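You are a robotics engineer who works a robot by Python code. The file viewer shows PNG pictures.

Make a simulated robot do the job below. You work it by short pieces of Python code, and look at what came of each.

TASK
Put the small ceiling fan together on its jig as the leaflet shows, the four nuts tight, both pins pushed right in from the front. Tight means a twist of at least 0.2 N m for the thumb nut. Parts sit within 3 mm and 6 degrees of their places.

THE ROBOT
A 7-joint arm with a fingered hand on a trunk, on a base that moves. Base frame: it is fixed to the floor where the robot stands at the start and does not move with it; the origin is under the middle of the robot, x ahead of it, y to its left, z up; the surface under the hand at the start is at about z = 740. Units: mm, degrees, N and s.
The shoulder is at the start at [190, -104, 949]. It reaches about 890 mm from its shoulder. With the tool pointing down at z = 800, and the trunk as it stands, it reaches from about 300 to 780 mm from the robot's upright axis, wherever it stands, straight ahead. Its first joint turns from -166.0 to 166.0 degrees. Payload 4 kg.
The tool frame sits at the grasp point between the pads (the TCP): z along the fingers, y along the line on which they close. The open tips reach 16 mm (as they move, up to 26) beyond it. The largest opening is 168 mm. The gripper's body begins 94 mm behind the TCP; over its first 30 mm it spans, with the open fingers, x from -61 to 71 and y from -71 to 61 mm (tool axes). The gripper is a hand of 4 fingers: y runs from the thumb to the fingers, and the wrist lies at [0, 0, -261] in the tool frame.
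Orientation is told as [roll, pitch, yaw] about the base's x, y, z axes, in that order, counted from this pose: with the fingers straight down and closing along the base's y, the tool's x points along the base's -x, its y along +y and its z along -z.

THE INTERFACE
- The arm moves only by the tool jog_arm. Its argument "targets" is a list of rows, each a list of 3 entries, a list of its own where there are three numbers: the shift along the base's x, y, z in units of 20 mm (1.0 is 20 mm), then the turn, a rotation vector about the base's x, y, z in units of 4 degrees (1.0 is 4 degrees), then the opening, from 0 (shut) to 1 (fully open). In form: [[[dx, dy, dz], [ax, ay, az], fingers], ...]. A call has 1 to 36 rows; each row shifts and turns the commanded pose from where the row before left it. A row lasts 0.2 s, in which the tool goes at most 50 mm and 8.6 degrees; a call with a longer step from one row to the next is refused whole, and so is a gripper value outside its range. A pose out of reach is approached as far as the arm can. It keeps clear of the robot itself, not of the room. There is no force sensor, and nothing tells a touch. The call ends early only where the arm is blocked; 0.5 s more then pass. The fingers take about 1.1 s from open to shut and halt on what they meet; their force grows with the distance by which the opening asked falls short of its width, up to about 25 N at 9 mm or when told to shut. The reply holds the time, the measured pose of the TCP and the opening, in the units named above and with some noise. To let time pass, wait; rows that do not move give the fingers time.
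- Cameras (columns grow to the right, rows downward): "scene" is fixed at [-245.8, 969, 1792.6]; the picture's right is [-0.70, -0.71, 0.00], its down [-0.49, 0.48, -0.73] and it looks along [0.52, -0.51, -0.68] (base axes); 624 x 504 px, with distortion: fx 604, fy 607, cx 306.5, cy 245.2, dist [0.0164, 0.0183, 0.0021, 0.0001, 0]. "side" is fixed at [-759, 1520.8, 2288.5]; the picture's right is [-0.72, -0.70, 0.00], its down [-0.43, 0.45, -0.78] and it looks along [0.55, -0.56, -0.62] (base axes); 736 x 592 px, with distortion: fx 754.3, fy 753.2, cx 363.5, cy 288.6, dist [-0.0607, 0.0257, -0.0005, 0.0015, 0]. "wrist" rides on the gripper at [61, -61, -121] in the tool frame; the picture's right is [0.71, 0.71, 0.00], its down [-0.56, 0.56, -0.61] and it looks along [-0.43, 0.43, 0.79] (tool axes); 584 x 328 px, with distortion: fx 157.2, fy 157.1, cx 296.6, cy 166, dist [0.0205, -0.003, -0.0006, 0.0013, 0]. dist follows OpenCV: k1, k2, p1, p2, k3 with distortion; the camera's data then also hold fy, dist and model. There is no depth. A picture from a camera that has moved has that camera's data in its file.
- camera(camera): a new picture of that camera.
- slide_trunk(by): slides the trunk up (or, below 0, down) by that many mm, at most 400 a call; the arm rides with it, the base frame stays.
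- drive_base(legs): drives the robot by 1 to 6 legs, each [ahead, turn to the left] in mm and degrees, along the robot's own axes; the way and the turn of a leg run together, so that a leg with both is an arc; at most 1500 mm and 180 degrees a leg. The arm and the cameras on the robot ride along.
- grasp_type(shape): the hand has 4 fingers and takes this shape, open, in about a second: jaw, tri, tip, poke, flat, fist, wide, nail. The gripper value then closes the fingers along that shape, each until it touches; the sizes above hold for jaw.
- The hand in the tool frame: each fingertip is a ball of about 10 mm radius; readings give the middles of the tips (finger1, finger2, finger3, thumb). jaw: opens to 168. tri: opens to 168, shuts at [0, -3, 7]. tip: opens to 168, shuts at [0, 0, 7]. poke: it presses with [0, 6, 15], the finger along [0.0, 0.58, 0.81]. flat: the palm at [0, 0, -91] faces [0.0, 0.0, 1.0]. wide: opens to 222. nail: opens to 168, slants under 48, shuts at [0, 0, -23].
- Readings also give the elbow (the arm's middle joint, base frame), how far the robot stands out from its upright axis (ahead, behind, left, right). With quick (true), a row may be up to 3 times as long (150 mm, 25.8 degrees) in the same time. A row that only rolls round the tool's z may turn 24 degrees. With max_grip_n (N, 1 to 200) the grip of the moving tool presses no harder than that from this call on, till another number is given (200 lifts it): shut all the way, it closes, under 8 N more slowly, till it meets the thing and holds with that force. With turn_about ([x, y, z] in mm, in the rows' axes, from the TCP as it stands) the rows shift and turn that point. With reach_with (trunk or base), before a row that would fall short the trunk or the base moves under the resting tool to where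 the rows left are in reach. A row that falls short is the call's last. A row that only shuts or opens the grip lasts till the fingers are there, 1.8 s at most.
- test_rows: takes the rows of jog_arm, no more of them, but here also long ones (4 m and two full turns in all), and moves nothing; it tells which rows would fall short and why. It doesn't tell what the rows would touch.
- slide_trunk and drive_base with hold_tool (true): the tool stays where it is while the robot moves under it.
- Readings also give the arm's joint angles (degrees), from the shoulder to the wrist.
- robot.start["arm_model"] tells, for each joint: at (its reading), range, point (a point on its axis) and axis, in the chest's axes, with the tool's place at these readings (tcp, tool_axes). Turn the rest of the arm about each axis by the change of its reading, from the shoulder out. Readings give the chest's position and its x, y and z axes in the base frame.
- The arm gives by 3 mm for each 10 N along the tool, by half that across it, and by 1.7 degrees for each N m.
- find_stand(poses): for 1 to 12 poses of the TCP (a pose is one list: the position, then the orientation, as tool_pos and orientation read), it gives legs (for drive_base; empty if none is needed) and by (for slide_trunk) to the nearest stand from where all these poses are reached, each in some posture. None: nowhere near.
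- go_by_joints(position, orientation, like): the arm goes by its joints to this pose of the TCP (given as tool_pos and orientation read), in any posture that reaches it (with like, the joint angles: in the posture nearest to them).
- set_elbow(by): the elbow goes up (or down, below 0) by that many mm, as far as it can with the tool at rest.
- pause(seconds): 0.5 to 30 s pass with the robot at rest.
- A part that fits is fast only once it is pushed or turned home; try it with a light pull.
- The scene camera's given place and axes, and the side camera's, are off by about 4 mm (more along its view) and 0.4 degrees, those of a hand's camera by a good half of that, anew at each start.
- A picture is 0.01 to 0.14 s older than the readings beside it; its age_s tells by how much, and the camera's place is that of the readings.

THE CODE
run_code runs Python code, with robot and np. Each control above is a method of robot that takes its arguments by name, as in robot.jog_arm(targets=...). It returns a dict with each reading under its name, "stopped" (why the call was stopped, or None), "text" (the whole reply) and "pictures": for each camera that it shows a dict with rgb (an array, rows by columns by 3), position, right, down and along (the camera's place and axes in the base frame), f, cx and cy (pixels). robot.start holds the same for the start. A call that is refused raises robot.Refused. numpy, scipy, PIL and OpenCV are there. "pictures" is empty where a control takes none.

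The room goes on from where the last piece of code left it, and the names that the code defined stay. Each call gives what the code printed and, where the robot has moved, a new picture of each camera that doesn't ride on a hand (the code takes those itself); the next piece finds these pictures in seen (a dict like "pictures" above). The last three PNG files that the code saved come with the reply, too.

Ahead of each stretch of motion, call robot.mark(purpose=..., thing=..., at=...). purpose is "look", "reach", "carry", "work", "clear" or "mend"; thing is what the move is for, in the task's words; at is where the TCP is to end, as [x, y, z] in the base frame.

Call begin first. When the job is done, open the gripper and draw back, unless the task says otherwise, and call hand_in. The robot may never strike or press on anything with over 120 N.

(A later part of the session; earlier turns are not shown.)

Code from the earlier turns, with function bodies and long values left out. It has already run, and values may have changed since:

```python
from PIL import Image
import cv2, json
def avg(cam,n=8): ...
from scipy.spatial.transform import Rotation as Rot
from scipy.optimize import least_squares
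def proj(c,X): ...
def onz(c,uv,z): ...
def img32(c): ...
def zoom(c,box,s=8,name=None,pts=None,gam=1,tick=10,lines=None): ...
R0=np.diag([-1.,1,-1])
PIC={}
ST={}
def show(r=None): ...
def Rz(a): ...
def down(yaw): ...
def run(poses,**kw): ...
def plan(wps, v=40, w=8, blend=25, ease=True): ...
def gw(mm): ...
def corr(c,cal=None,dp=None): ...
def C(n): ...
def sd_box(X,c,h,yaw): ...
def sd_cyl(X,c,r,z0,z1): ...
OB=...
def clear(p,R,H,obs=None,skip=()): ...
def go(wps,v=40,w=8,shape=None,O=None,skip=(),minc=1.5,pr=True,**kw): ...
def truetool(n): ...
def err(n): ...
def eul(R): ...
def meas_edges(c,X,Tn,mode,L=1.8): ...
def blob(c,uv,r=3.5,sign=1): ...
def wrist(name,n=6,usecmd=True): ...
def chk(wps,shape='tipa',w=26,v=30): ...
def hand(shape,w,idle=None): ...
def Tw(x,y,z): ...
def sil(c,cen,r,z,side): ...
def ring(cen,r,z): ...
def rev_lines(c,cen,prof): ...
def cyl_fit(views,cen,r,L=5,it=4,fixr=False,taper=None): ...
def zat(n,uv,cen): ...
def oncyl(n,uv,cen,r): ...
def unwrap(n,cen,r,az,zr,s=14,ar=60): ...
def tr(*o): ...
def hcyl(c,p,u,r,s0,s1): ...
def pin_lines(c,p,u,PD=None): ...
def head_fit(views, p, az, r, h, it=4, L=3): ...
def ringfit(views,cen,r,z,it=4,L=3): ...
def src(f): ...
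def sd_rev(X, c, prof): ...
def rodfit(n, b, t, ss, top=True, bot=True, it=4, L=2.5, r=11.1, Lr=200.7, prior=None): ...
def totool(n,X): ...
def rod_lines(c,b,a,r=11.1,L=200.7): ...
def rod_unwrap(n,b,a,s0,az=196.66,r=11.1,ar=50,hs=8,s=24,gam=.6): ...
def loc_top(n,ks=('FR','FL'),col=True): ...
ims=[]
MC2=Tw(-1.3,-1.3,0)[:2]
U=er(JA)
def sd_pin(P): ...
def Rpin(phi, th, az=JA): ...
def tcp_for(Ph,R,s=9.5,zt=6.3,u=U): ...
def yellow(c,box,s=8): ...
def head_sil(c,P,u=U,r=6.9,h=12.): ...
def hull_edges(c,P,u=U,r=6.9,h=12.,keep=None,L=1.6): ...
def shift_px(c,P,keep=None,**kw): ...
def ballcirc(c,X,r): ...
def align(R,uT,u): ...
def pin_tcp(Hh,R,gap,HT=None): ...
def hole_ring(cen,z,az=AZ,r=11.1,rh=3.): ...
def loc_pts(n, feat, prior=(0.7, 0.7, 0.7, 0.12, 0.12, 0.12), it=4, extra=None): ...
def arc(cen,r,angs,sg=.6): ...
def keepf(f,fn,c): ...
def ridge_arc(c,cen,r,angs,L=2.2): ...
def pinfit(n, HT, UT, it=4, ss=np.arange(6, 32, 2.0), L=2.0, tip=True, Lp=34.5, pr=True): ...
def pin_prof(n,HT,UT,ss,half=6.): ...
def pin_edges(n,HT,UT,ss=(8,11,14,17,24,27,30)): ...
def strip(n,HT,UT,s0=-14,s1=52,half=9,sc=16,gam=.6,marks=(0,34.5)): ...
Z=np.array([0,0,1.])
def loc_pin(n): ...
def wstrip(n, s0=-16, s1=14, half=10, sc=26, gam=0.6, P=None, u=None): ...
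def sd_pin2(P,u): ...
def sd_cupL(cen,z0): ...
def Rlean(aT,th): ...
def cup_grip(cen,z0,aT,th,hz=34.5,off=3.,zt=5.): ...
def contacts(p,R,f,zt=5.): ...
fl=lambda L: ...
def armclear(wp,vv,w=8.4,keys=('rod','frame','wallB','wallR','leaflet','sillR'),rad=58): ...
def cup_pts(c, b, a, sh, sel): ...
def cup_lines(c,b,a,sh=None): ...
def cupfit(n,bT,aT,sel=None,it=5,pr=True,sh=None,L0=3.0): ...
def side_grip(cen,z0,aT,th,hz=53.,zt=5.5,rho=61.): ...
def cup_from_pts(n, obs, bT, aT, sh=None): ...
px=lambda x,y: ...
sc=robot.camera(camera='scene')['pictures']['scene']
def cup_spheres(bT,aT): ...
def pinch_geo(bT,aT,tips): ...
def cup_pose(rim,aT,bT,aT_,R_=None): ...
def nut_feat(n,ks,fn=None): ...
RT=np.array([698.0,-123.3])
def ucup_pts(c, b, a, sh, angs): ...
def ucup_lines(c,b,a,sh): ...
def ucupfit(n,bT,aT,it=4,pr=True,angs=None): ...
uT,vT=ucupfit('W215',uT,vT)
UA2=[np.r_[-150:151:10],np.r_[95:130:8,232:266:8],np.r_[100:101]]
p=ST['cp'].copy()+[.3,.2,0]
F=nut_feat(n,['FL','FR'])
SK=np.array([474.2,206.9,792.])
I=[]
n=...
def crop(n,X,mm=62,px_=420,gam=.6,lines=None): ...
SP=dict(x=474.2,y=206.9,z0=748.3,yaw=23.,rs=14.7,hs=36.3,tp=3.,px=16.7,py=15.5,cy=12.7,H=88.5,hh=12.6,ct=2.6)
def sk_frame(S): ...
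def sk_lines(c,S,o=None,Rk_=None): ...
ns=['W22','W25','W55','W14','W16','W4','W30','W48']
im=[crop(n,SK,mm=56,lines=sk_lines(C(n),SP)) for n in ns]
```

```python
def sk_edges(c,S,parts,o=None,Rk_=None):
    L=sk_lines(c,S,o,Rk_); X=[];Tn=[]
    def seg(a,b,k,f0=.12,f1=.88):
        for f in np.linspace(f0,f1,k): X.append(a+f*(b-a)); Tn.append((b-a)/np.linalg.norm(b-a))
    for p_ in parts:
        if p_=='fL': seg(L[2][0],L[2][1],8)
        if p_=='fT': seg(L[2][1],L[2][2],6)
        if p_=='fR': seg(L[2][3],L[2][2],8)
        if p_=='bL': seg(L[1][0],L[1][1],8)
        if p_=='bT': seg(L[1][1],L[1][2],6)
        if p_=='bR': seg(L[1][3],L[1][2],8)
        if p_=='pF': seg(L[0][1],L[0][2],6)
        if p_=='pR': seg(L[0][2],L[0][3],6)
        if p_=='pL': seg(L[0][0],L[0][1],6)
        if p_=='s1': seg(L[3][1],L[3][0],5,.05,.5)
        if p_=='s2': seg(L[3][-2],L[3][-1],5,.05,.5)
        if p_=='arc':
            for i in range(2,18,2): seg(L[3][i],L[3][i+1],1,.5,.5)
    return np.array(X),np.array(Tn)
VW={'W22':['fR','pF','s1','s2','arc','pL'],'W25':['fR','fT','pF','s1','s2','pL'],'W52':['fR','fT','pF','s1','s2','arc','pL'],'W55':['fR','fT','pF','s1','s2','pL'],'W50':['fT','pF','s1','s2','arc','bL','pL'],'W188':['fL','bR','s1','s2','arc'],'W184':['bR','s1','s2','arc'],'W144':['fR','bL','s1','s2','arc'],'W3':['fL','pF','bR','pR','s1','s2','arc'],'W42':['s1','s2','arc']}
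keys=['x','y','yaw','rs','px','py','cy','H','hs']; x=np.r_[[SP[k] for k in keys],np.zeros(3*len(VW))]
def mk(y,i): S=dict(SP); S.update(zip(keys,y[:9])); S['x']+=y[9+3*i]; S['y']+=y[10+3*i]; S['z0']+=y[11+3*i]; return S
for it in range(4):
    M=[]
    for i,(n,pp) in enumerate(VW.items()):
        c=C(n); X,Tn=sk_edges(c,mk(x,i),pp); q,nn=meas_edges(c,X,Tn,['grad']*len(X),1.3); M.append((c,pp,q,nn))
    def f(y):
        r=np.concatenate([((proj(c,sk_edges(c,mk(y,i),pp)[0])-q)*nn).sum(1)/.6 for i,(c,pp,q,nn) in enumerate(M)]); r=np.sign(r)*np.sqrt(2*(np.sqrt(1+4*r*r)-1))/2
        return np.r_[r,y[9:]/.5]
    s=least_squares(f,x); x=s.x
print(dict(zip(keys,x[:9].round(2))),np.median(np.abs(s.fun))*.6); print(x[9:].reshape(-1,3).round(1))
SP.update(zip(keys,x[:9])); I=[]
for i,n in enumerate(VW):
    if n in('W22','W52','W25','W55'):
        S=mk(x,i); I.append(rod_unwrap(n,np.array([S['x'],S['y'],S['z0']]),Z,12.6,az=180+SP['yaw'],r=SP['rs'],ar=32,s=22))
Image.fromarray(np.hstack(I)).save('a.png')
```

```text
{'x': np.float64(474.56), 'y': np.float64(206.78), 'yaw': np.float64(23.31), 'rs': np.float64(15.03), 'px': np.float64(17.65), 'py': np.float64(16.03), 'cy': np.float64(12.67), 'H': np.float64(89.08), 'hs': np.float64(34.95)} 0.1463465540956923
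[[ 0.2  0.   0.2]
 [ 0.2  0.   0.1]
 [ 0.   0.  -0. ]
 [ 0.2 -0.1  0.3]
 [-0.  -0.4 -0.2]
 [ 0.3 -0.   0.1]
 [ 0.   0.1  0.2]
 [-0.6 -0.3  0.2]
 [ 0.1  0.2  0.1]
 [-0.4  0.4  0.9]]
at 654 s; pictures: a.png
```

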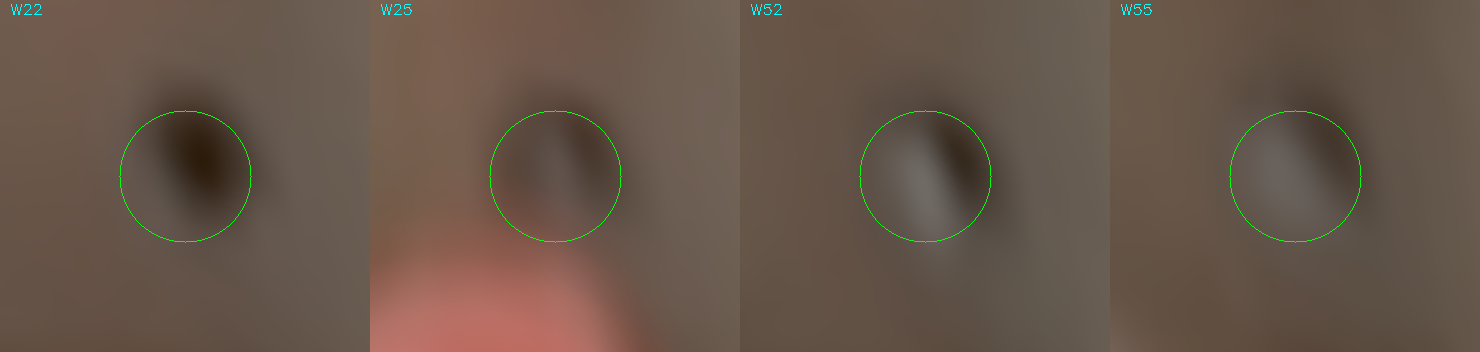

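```python
SP['hh']=13.1; SP['hs']=35.5; SP['px']=17.5
for n in ('W218','W219'):
    c=C(n); b=np.r_[MC2,834.3]; b9_,a9_=rodfit(n,b,np.r_[RT,1034.9],[120,128,136,144,160,168,176,184],bot=False,top=(n=='W218'),L=2,prior=lambda y:list((y[:3]-b)/[.2,.2,.1])+([((y[3]*U[0]+y[4]*U[1])*200)/.7] if n!='W218' else []))
    I.append(rod_unwrap(n,b9_,a9_,178,s=22,ar=43))
Image.fromarray(np.hstack(I[-2:])).save('b.png')
OB['cupU']=lambda X:sd_rev(X,MC2,[(21.5,885,894),(35.5,894,912),(37.5,912,932),(39,932,949),(40.7,949,964.5)])
ST['tobj']=None; ST['held']=None
o_=np.array([SP['x'],SP['y'],SP['z0']])
OB['shackle']=lambda X:np.min([sd_cyl(X,o_,15,740,784),sd_box(X,o_+[0,0,37],np.array([17.5,16,1.7]),23.3),sd_box(X,o_+[0,0,63],np.array([17.5,13,26]),23.3)],0)
p=ST['cp'].copy(); R=ST['cR'].copy()
robot.mark(purpose='clear',thing='upper cup',at=[float(p[0]),float(p[1]),1060.])
r=run([(p+[0,0,2],R,0.0),(p+[0,0,2.3],R,gw(80)),(p+[0,0,2.3],R,gw(96))])
wrist('W221',n=4); ucupfit('W221',uT,vT,angs=UA2)
hovS=np.r_[o_[:2],862.]
robot.mark(purpose='reach',thing='shackle',at=[float(o_[0]),float(o_[1]),778.])
wp=[(p+[0,0,45],None,None),(p+[-5,12,103],6.,gw(90)),(Tw(-45,140,1055),20.,gw(70)),(hovS+[5,-25,60],down(23.3),gw(50)),(hovS,None,gw(48))]; vv=[22,30,42,42,25]
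P=plan(wp,v=np.array(vv)/4,w=2.1); o={}
for p_,R_,g in P:
    for v_,k in clear(p_,R_,hand('jaw',g*168),skip=('table',))[:4]: o[k]=min(o.get(k,999),float(v_))
print(sorted(o.items(),key=lambda x:x[1])[:6],armclear(wp,vv))
if min(o.values())>4:
    r=go(wp,v=vv,w=8.4); wrist('W222',n=10); n='W222'; c=C(n); print(err(n))
    zoom(c,(250,85,345,180),11,'a.png',gam=.6,lines=sk_lines(c,SP))
```

```text
W218 bottom [ 698.12 -123.16  834.33] top [ 697.73 -122.9  1035.03] r 11.22 res 0.21
W219 bottom [ 698.09 -123.36  834.3 ] top [ 696.74 -124.35 1034.99] r 11.19 res 0.26
W221 shift [-0.06 -0.16  2.03  0.1  -0.5 ] res 0.08 rim [ 698.38 -122.2   965.16] neck end [ 698.23 -122.01  886.36] tilt [ 0.11 -0.14]
[('cupU', 6.3), ('shackle', 14.4), ('rod', 17.2), ('cupL', 64.8), ('block', 76.9), ('pin2', 79.0)] ({'rod': 65.7, 'frame': 209.5, 'wallB': 226.5, 'wallR': 188.1, 'leaflet': 244.9, 'sillR': 237.4}, array([  29., -102.,   14.,  129.,   -0.,   37.,  -40.]))
t 660.1 pos [473.4, 206.6, 862.7] ori [0.0, -0.3, 23.3] w 47.0 stop None
   q [29.4, -103.1, 14.2, 129.0, 0.3, 36.6, -39.6] tips [[33.1, 0.5, 7.0], [0.1, 33.1, 7.1], [-32.6, 0.4, 6.7], [-0.1, -34.3, 7.1]] trunk [-569.0, 21.0]
   cmd [474.56 206.78 862.  ] [ 0.   0.  23.3] meas-cmd [-1.16 -0.18  0.7 ]
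[-0.67  0.22 -0.01]
at 660 s; pictures: scene, side, b.png, a.png
```

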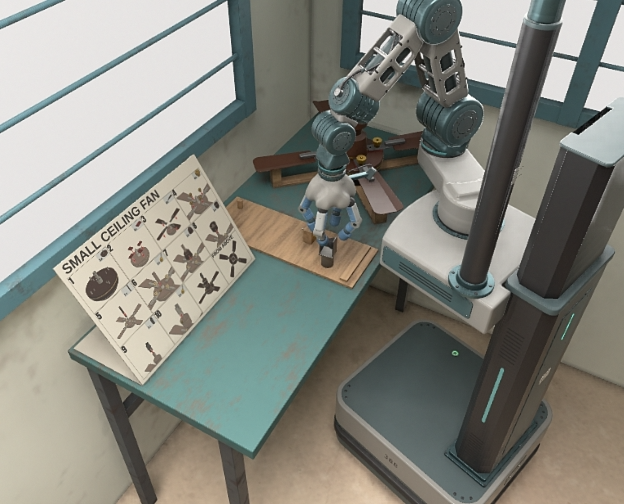

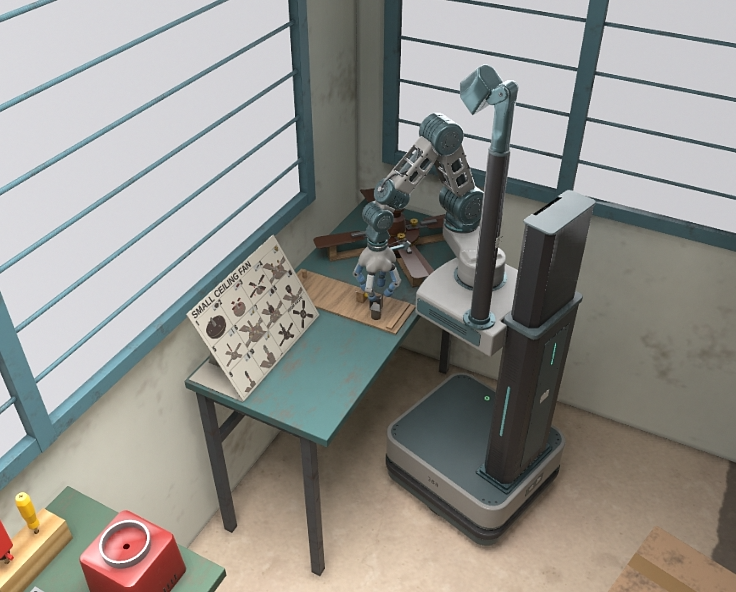

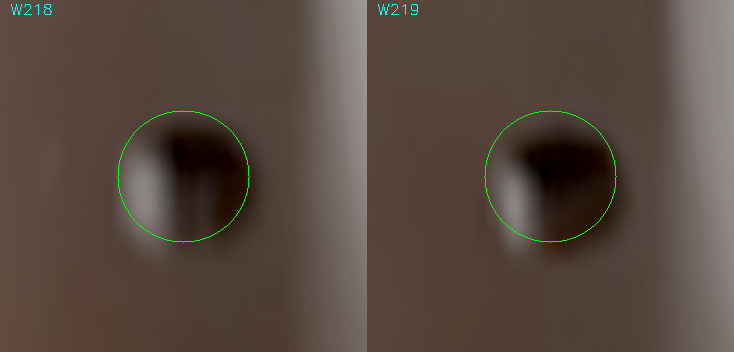

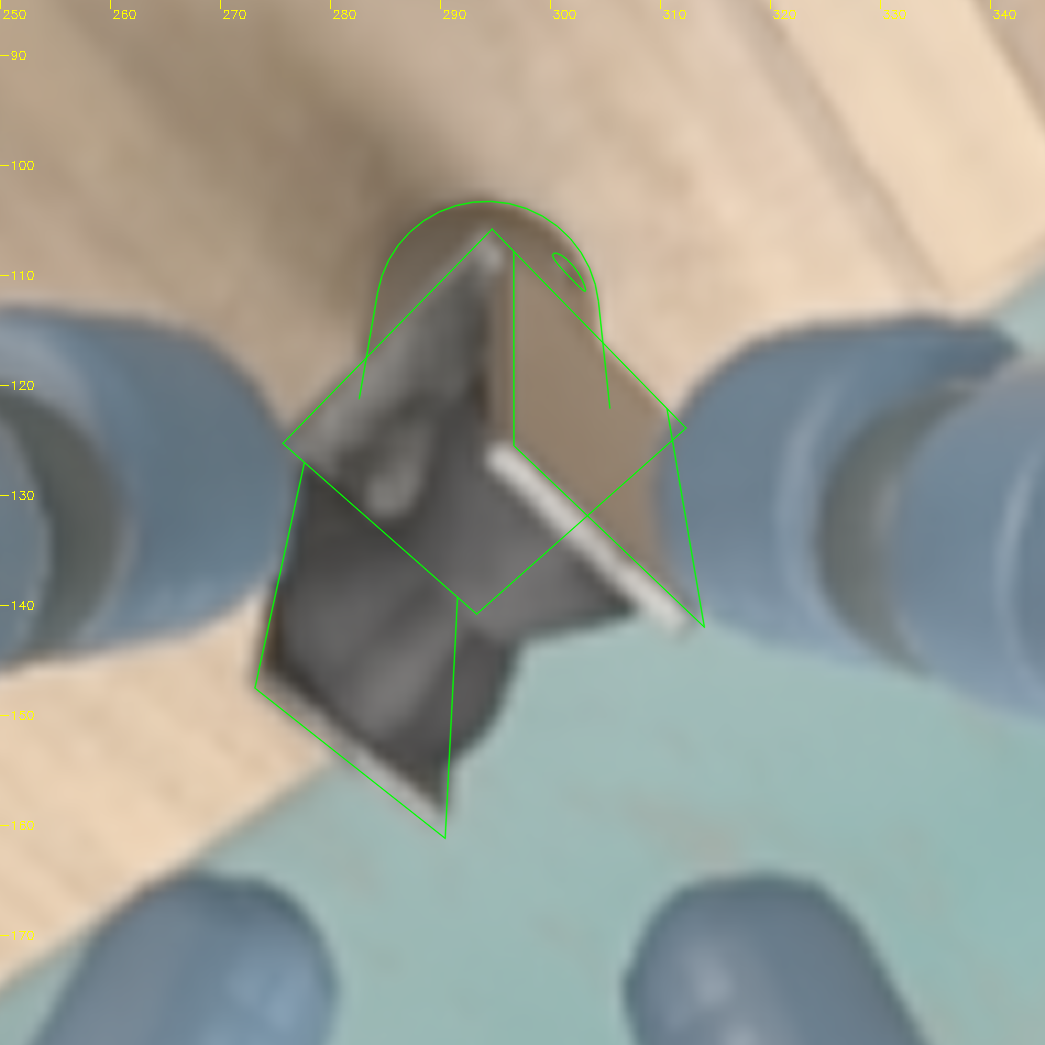

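```python
e=err('W222')*[1,1,0]+[0,0,-.3]; ps=np.r_[o_[:2],774.]-e
r=go([(ps+[0,0,25],None,None),(ps+[0,0,4],None,gw(46)),(ps,None,gw(42))],v=[22,12,5],pr=False)
wrist('W223',n=8); R=ST['cR'].copy()
r=run([(ps,R,0.0)]*4,max_grip_n=12); show()
wrist('W224',n=8)
I=[zoom(C(n),(246,110,346,245),7,None,gam=.6,lines=sk_lines(C(n),SP)) for n in ('W223','W224')]
Image.fromarray(np.hstack(I)).save('a.png')
```

```text
t 663.8 pos [474.1, 205.8, 773.6] ori [0.0, -0.3, 23.3] w 25.8 stop None
   q [27.7, -101.5, 30.8, 129.7, 0.3, 19.4, -39.5] tips [[20.8, -0.3, 7.1], [0.6, 20.4, 6.6], [-21.5, 0.3, 6.6], [0.5, -21.1, 5.9]] trunk [-569.0, 21.0]
   cmd [475.23 206.57 774.3 ] [ 0.   0.  23.3] meas-cmd [-1.13 -0.77 -0.7 ]
at 664 s; pictures: scene, side, a.png
```

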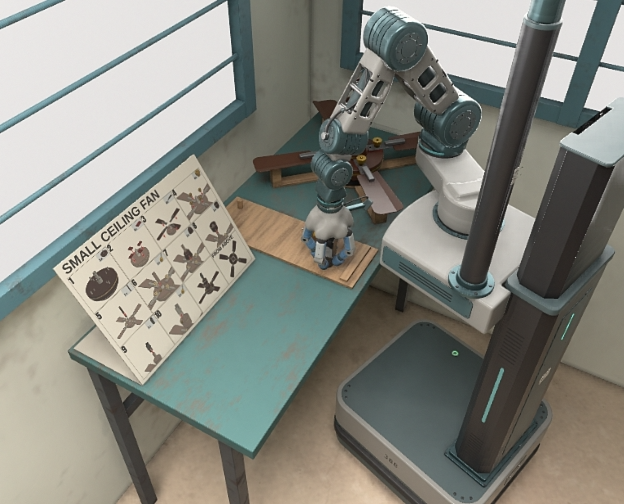

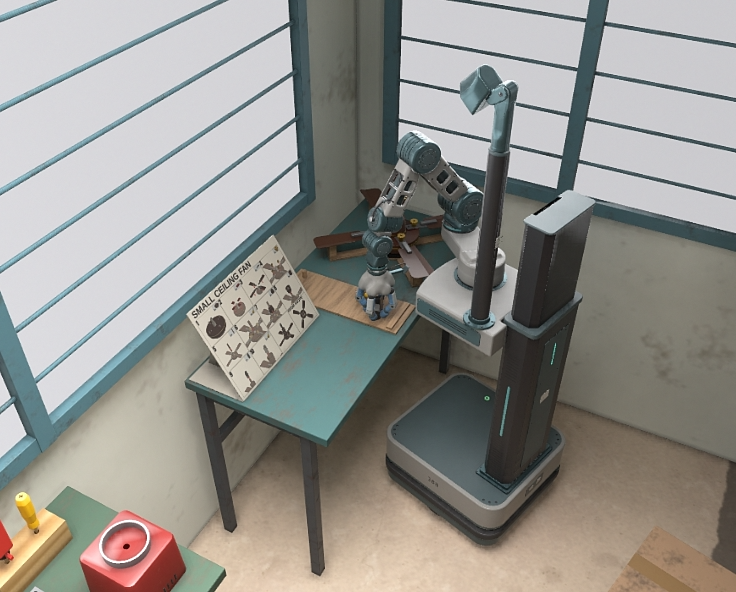

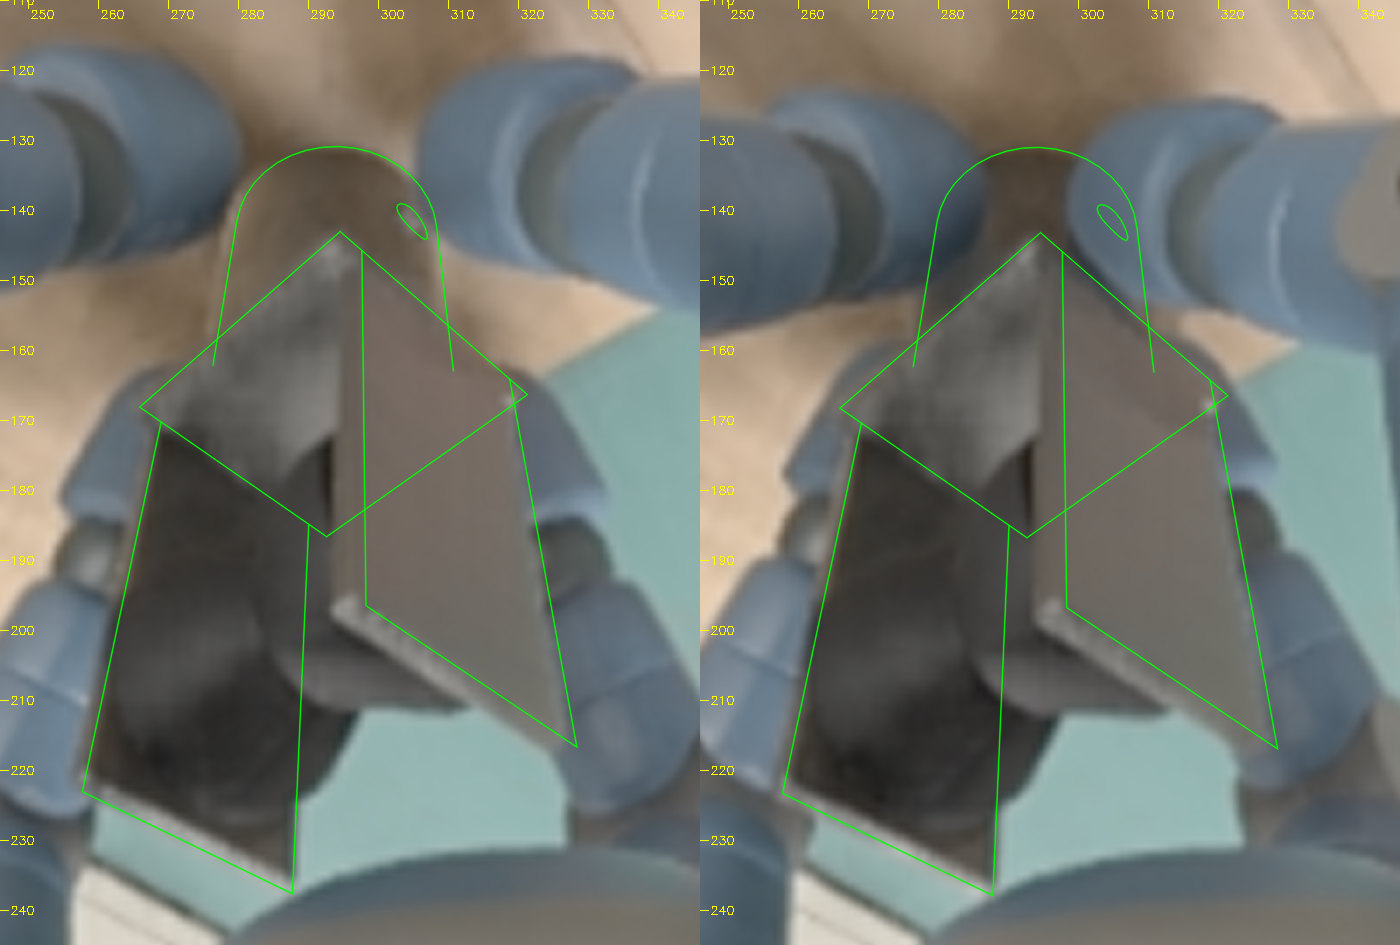

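```python
def skfit(n,oT,RT_,parts=('fT','fR','bT','bL','pR','pF'),it=4,pr=True,L=1.6):
    c=C(n); p,R=truetool(n); o0=p+R@oT; R0_=R@RT_; x=np.zeros(6)
    def pose(x): Q=Rot.from_rotvec(np.radians(x[3:])).as_matrix(); m=o0+R0_@[0,0,19.]; return m+x[:3]+Q@(o0-m),Q@R0_
    for i in range(it):
        X,Tn=sk_edges(c,SP,parts,*pose(x)); q,nn=meas_edges(c,X,Tn,['grad']*len(X),L if i<2 else 1.2)
        s=least_squares(lambda y:np.r_[((proj(c,sk_edges(c,SP,parts,*pose(y))[0])-q)*nn).sum(1)/.4,y/[.4,.4,.5,1,1,2]],x,loss='soft_l1'); x=s.x
    o,Rr=pose(x)
    if pr: print(n,'d',x.round(2),'res',round(np.median(np.abs(s.fun))*.4,2),'base',o,'rpy',eul(Rr))
    return (o-p)@R,R.T@Rr
p_,R_=truetool('W223'); oT0=(o_-p_)@R_; RT0=R_.T@Rz(23.3); print(oT0)
skfit('W223',oT0,RT0); skfit('W224',oT0,RT0)
def flowpts(n1,n2,P,win=11):
    g=lambda n:np.clip(img32(C(n)).mean(2)*1.5,0,255).astype(np.uint8); P=np.array(P,np.float32).reshape(-1,1,2)
    Q,st,_=cv2.calcOpticalFlowPyrLK(g(n1),g(n2),P,None,winSize=(win,win),maxLevel=1); return (Q-P).reshape(-1,2)
print(flowpts('W223','W224',[(294,197),(287,235),(296,212),(293,172),(289,223)]))
ST['held']=24; OB.pop('shackle'); ST['tobj']=np.array([[0,0,z,15.] for z in (11,0,-10)])
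robot.mark(purpose='carry',thing='shackle',at=[float(RT[0]),float(RT[1]),1025.])
p=ST['cp'].copy(); pH=np.r_[RT,1034.8+30+25.6]+[1.0,.4,0]
wp=[(p+[0,0,45],None,None),(Tw(-110,320,900),None,None),(Tw(-35,100,1075),down(17.2),None),(pH+[-2,25,2],None,None),(pH,None,None)]; vv=[16,36,42,28,13]
print(chk(wp,'jaw',24,v=vv),armclear(wp,vv))
r=go(wp,v=vv)
wrist('W225',n=12); n='W225'; c=C(n); p_,R_=truetool(n)
skfit(n,oT0,RT0); print(flowpts('W224','W225',[(294,197),(287,235),(296,212),(293,172),(289,223)]))
zoom(c,(246,60,346,245),6,'a.png',gam=.6,lines=sk_lines(c,SP,p_+R_@oT0,R_@RT0)+[ring(RT,11.1,1034.8),ring(MC2,38,964.8)])
zoom(c,(272,100,316,144),22,'b.png',gam=.6);
```

```text
[ 0.27 -0.09 25.61]
W223 d [-0.26  0.2  -2.   -1.44  0.96  0.34] res 0.28 base [473.99 206.51 746.31] rpy [-0.93  1.46 23.63]
W224 d [-2.32 -0.1  -0.74 -0.33  2.86  0.33] res 0.36 base [471.31 206.5  747.43] rpy [ 0.83  2.76 23.66]
[[0.72 0.9 ]
 [0.02 0.38]
 [0.   0.75]
 [0.07 0.71]
 [0.19 0.71]]
[('tray', 2.9), ('rail', 23.9), ('rod', 29.1), ('pin2', 41.5), ('block', 54.6), ('cupU', 95.8)] ({'rod': 183.8, 'frame': 202.6, 'wallB': 222.5, 'wallR': 187.9, 'leaflet': 205.8, 'sillR': 265.8}, array([  55.,  -57.,    8.,   87.,   -0.,   85., -105.]))
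t 668.0 pos [697.3, -123.2, 1089.6] ori [0.4, -0.4, 16.9] w 26.6 stop None
   q [52.7, -53.1, 6.1, 89.2, -3.8, 84.3, -102.7] tips [[19.9, -0.1, 6.3], [0.6, 20.4, 6.6], [-21.5, 0.3, 6.6], [0.4, -20.9, 5.5]] trunk [-569.0, 21.0]
   cmd [ 699.  -122.9 1090.4] [ 0.   0.  17.2] meas-cmd [-1.7 -0.3 -0.8]
W225 d [ 0.23  0.43  0.4  -1.83  0.64  1.83] res 0.29 base [ 698.23 -122.73 1065.09] rpy [-1.24  1.11 18.88]
[[ -9.05  -1.56]
 [  0.86   0.82]
 [  0.14   1.83]
 [-72.67  56.14]
 [  1.1   -0.42]]
at 668 s; pictures: scene, side, a.png, b.png
```

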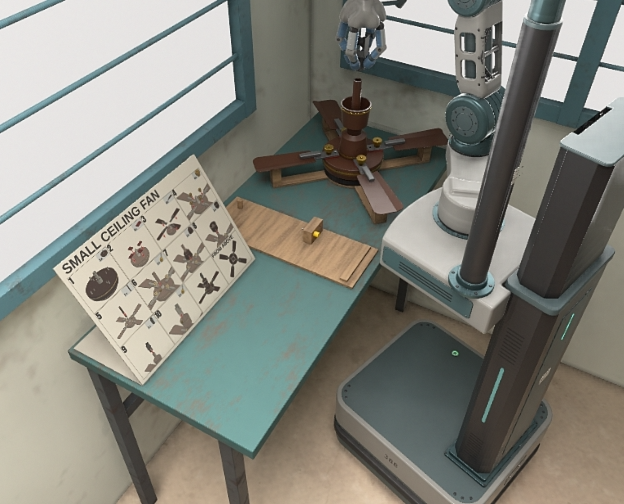

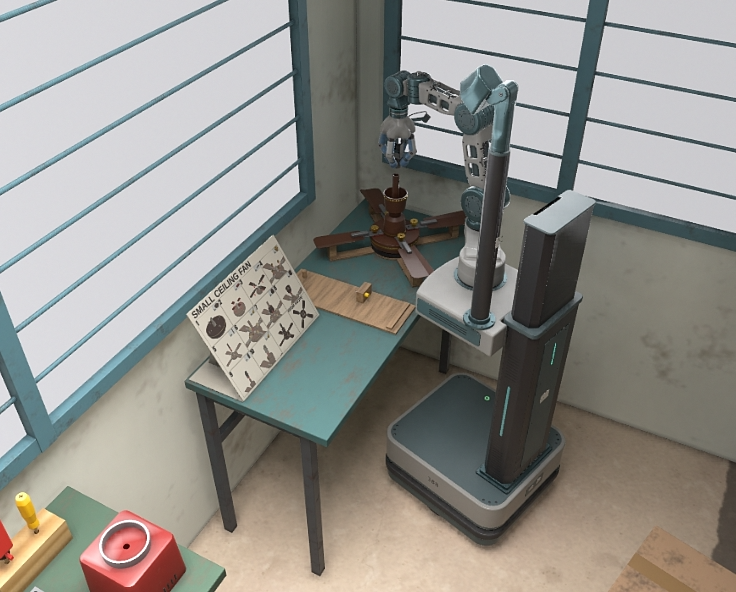

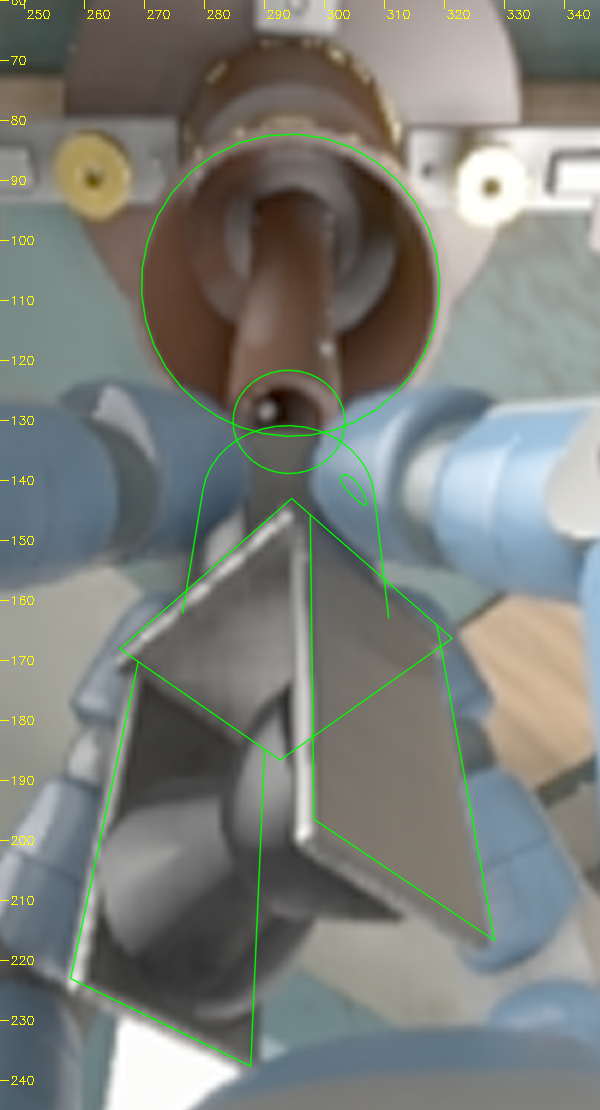

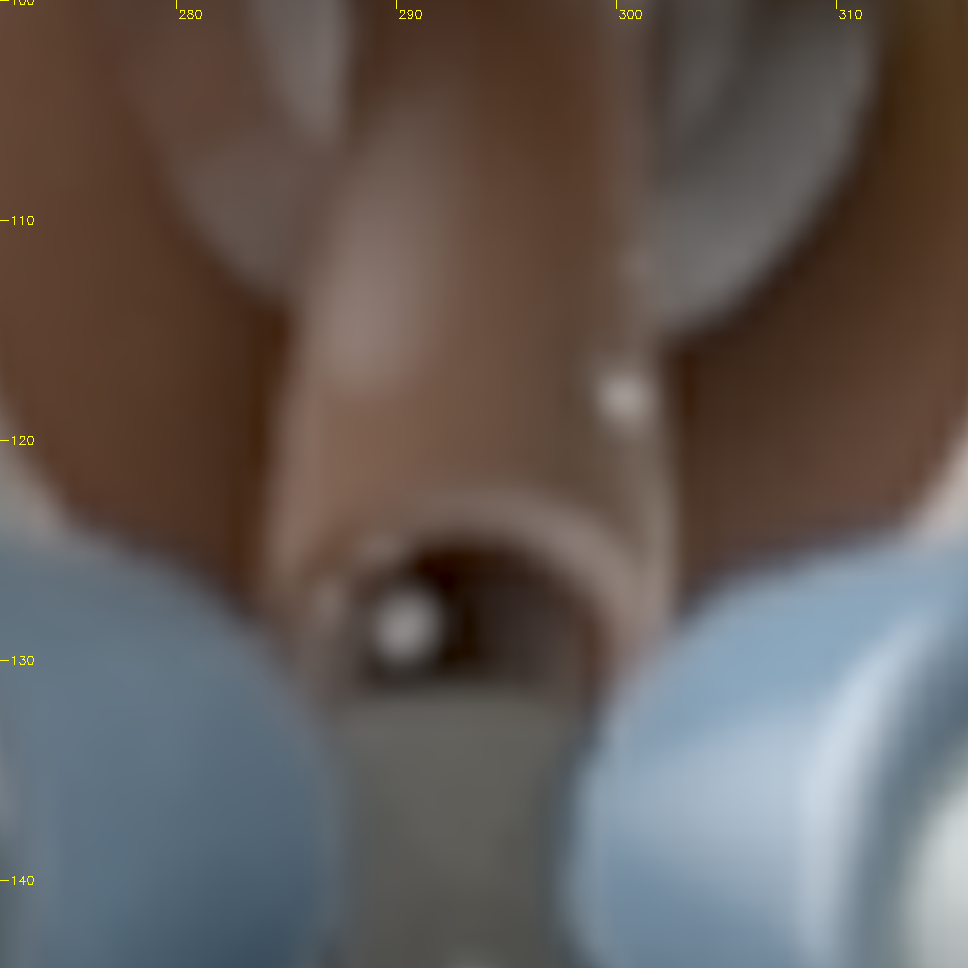

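```python
n='W225'; c=C(n); p_,R_=truetool(n)
u0=proj(c,np.r_[RT,1034.8]); rt=onz(c,u0+[-.7,.6],1034.8); print('rod top',rt)
o=p_+R_@oT0; so=onz(c,proj(c,o)+[0.1,.4],o[2]); print('socket',so,'hand',eul(R_@R0.T),'shackle rpy',eul(R_@RT0))
d=rt-so; print(d)
p=ST['cp'].copy()+[d[0],d[1],0]
r=go([(p-[0,0,24],None,None),(p-[0,0,29],None,None),(p-[0,0,40],None,None)],v=[10,3,3])
wrist('W226',n=8); n='W226'; c=C(n); p_,R_=truetool(n)
zoom(c,(246,80,346,245),6,'a.png',gam=.6,lines=sk_lines(c,SP,p_+R_@oT0,R_@RT0));
```

```text
rod top [ 699.11 -123.01 1034.8 ]
socket [ 698.34 -122.08 1064.68] hand [ 0.33 -0.36 16.98] shackle rpy [ 0.31 -0.06 17.06]
[  0.76  -0.93 -29.88]
t 670.2 pos [698.1, -123.3, 1050.9] ori [0.3, -0.4, 16.9] w 26.7 stop None
   q [56.7, -58.5, 8.8, 94.0, -1.3, 76.9, -103.8] tips [[19.9, -0.1, 6.3], [-0.2, 19.0, 6.0], [-21.5, 0.3, 6.6], [-0.6, -21.9, 6.2]] trunk [-569.0, 21.0]
   cmd [ 699.76 -123.83 1050.4 ] [ 0.   0.  17.2] meas-cmd [-1.66  0.53  0.5 ]
at 670 s; pictures: scene, side, a.png
```

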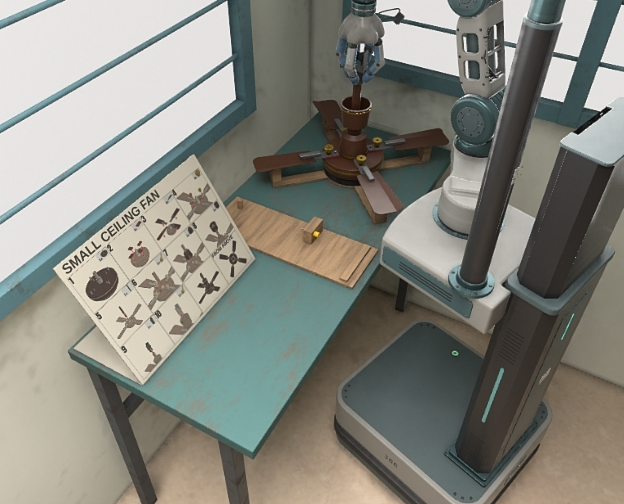

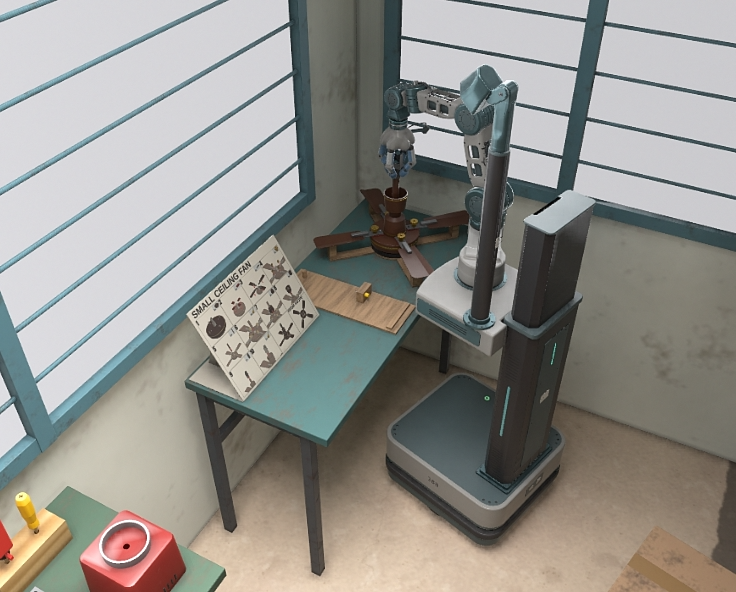

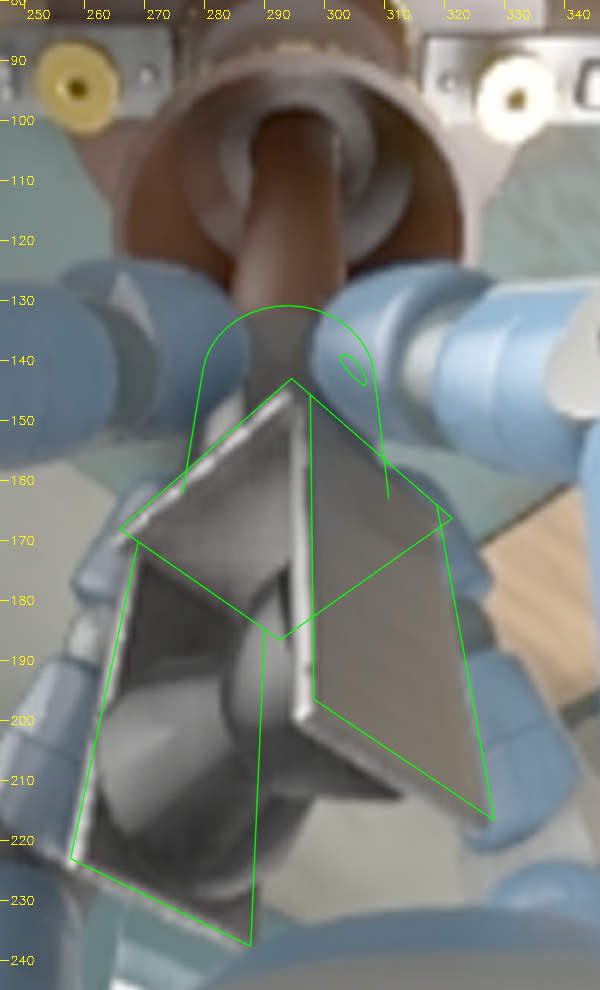

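```python
p=ST['cp'].copy()+[-.5,0,0]
r=go([(p-[0,0,21],None,None),(p-[0,0,28.3],None,None)],v=[6,2.5])
wrist('W227',n=10); n='W227'; F=nut_feat(n,['FL','BR']); loc_pts(n,F); c=C(n); p_,R_=truetool(n)
print('base',p_+R_@oT0,'rpy',eul(R_@RT0))
print(flowpts('W226','W227',[(296,199),(287,235),(296,212),(259,223),(266,169),(293,131)]))
zoom(c,(246,80,346,245),6,'a.png',gam=.6,lines=sk_lines(c,SP,p_+R_@oT0,R_@RT0));
```

```text
t 672.0 pos [697.5, -124.4, 1021.4] ori [0.3, -0.4, 16.9] w 26.7 stop None
   q [57.5, -59.5, 10.0, 97.9, -1.0, 71.6, -103.9] tips [[19.9, -0.1, 6.3], [-0.2, 19.0, 6.0], [-21.5, 0.3, 6.6], [-0.6, -21.9, 6.2]] trunk [-569.0, 21.0]
   cmd [ 699.26 -123.83 1022.1 ] [ 0.   0.  17.2] meas-cmd [-1.76 -0.57 -0.7 ]
W227 dp [-0.08 -0.6   0.1   0.12  0.01 -0.21] res [(-0.09, 0.23), (-0.19, 0.15)] err [-0.82 -0.54 -0.4 ]
base [ 698.34 -124.45  996.08] rpy [ 0.08 -0.04 17.27]
[[-0.73 -0.16]
 [-0.64  0.08]
 [-0.56 -0.06]
 [-0.56 -0.13]
 [-0.15 -0.1 ]
 [-0.58  5.3 ]]
at 672 s; pictures: scene, side, a.png
```

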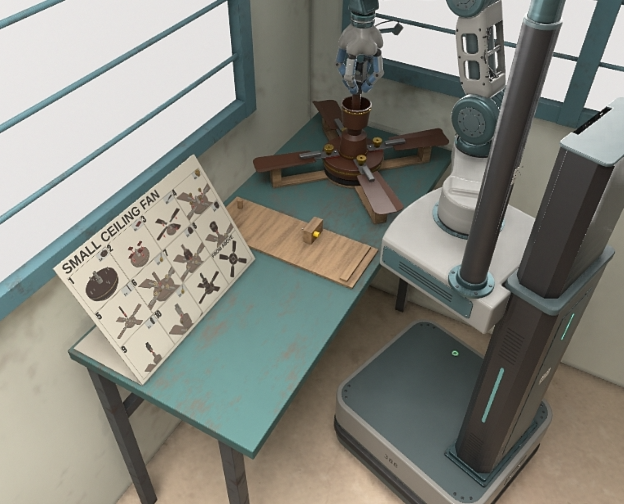

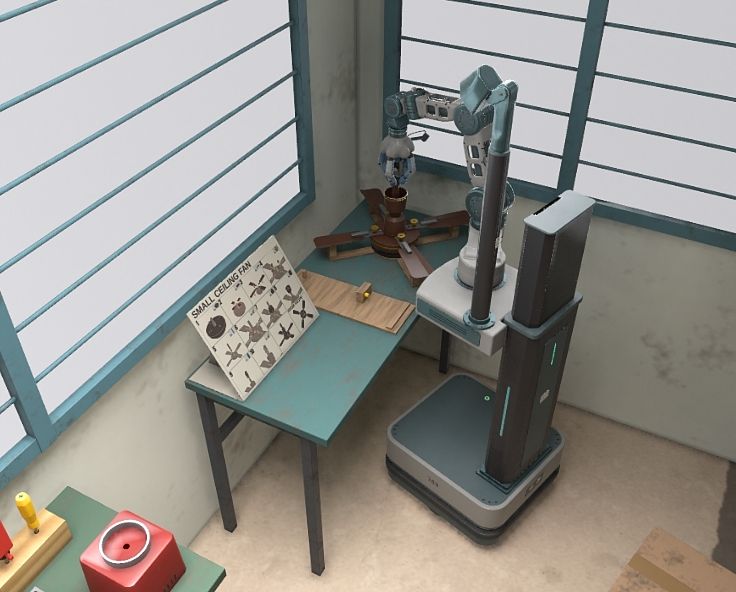

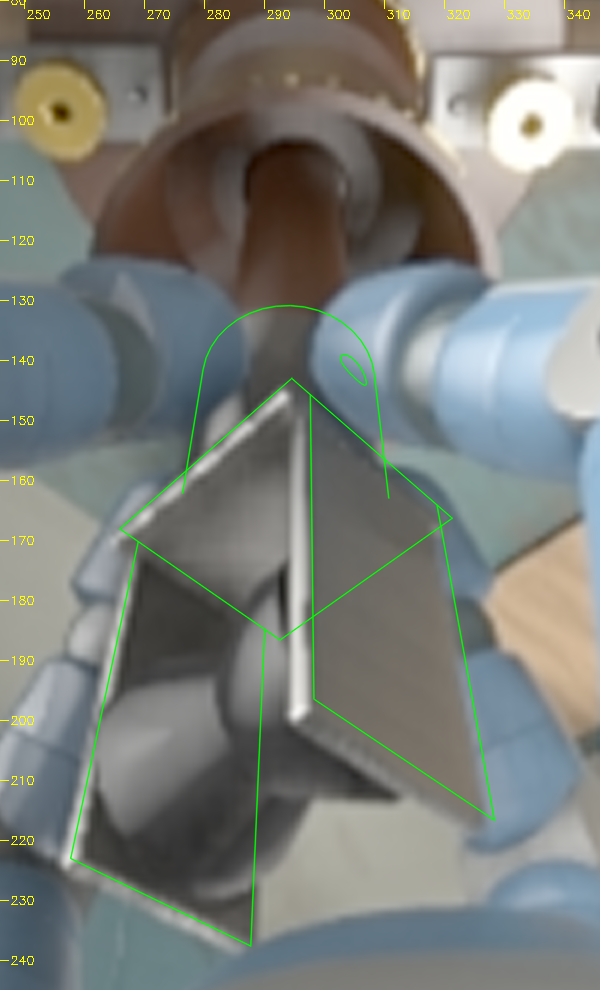

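```python
import time, inspect
print(oT0,RT0, SK if not isinstance(SK,np.ndarray) else SK.shape)
print([k for k in PIC if k[0]!='W'][-12:])
PIC['S228']=avg('scene',12); PIC['D228']=avg('side',12)
X=np.array([698.5,-123.3,1010.])
a=crop('S228',X,mm=90,px_=600); b=crop('D228',X,mm=90,px_=600)
Image.fromarray(np.hstack([a,b])).save('a.png')
c=C('W227'); zoom(c,(0,0,584,328),2,'b.png',gam=.6,tick=50)
show()
```

```text
[ 0.27 -0.09 25.61] [[-1.    0.   -0.01]
 [ 0.    1.    0.  ]
 [ 0.01  0.   -1.  ]] (3,)
['S28', 'S29', 'D29', 'S30', 'S31', 'S32', 'S33', 'S34', 'S35', 'S36', 'S37', 'D37']
t 672.0 pos [697.5, -124.4, 1021.4] ori [0.3, -0.4, 16.9] w 26.7 stop None
   q [57.5, -59.5, 10.0, 97.9, -1.0, 71.6, -103.9] tips [[19.9, -0.1, 6.3], [-0.2, 19.0, 6.0], [-21.5, 0.3, 6.6], [-0.6, -21.9, 6.2]] trunk [-569.0, 21.0]
   cmd [ 699.26 -123.83 1022.1 ] [ 0.   0.  17.2] meas-cmd [-1.76 -0.57 -0.7 ]
at 672 s; pictures: a.png, b.png
```

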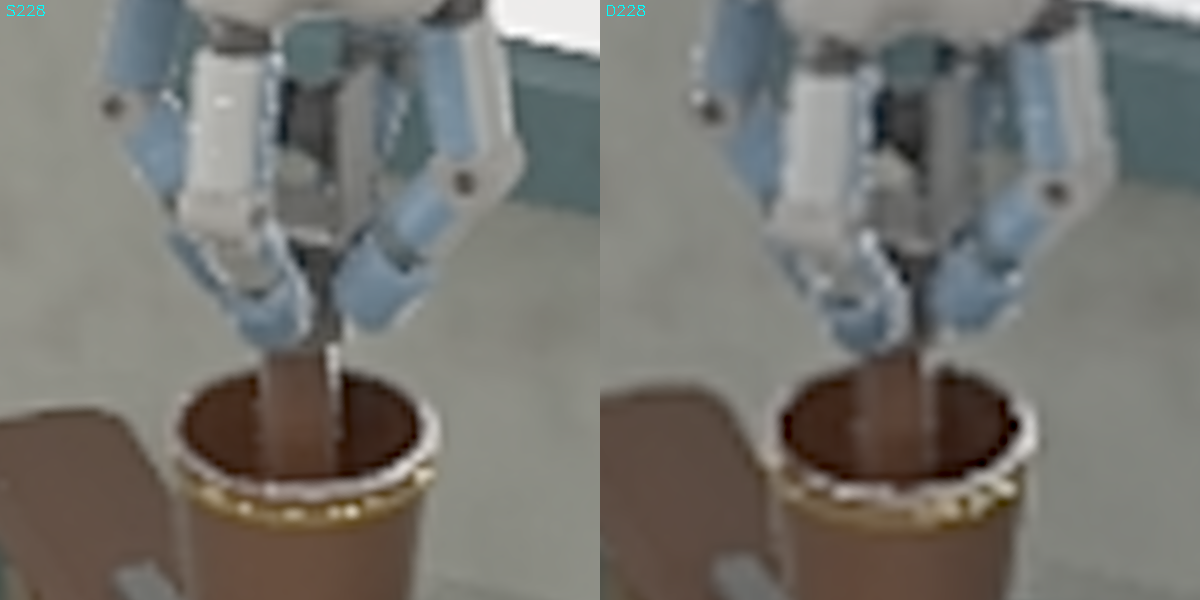

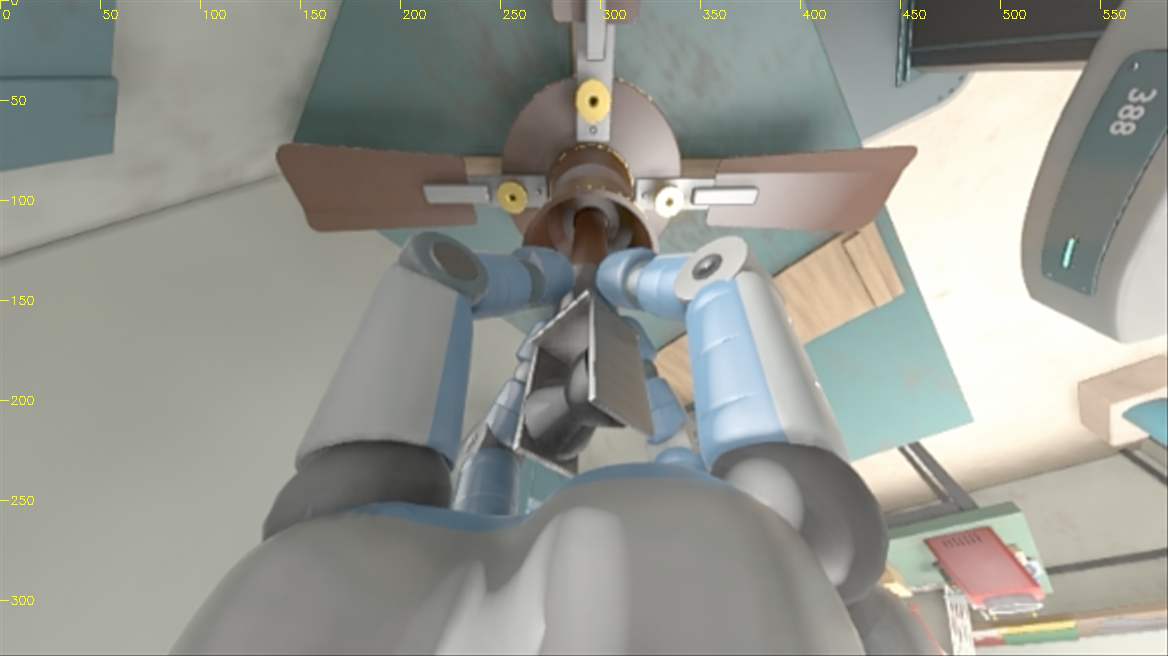

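```python
robot.mark(purpose='work',thing='shackle',at=[699.3,-123.8,1019.6])
p=ST['cp']+[0,0,-2.5]
r=run([(ST['cp']+[0,0,-1.25],ST['cR'],0.0),(p,ST['cR'],0.0)],max_grip_n=12); show(r)
wrist('W228'); print('err',err('W228'),'prev',err('W227'))
a=zoom(C('W227'),(250,90,340,245),5,gam=.6); b=zoom(C('W228'),(250,90,340,245),5,gam=.6)
Image.fromarray(np.hstack([a,b])).save('a.png')
```

```text
t 672.6 pos [697.1, -124.1, 1021.0] ori [0.3, -0.5, 16.9] w 27.1 stop None
   q [57.5, -59.5, 10.1, 98.1, -1.1, 71.5, -103.9] tips [[19.9, -0.1, 6.3], [-0.2, 19.0, 6.0], [-21.5, 0.3, 6.6], [-0.6, -21.9, 6.2]] trunk [-569.0, 21.0]
   cmd [ 699.26 -123.83 1019.6 ] [ 0.   0.  17.2] meas-cmd [-2.16 -0.27  1.4 ]
err [-0.76  0.64  1.13] prev [-0.82 -0.54 -0.4 ]
at 673 s; pictures: scene, side, a.png
```

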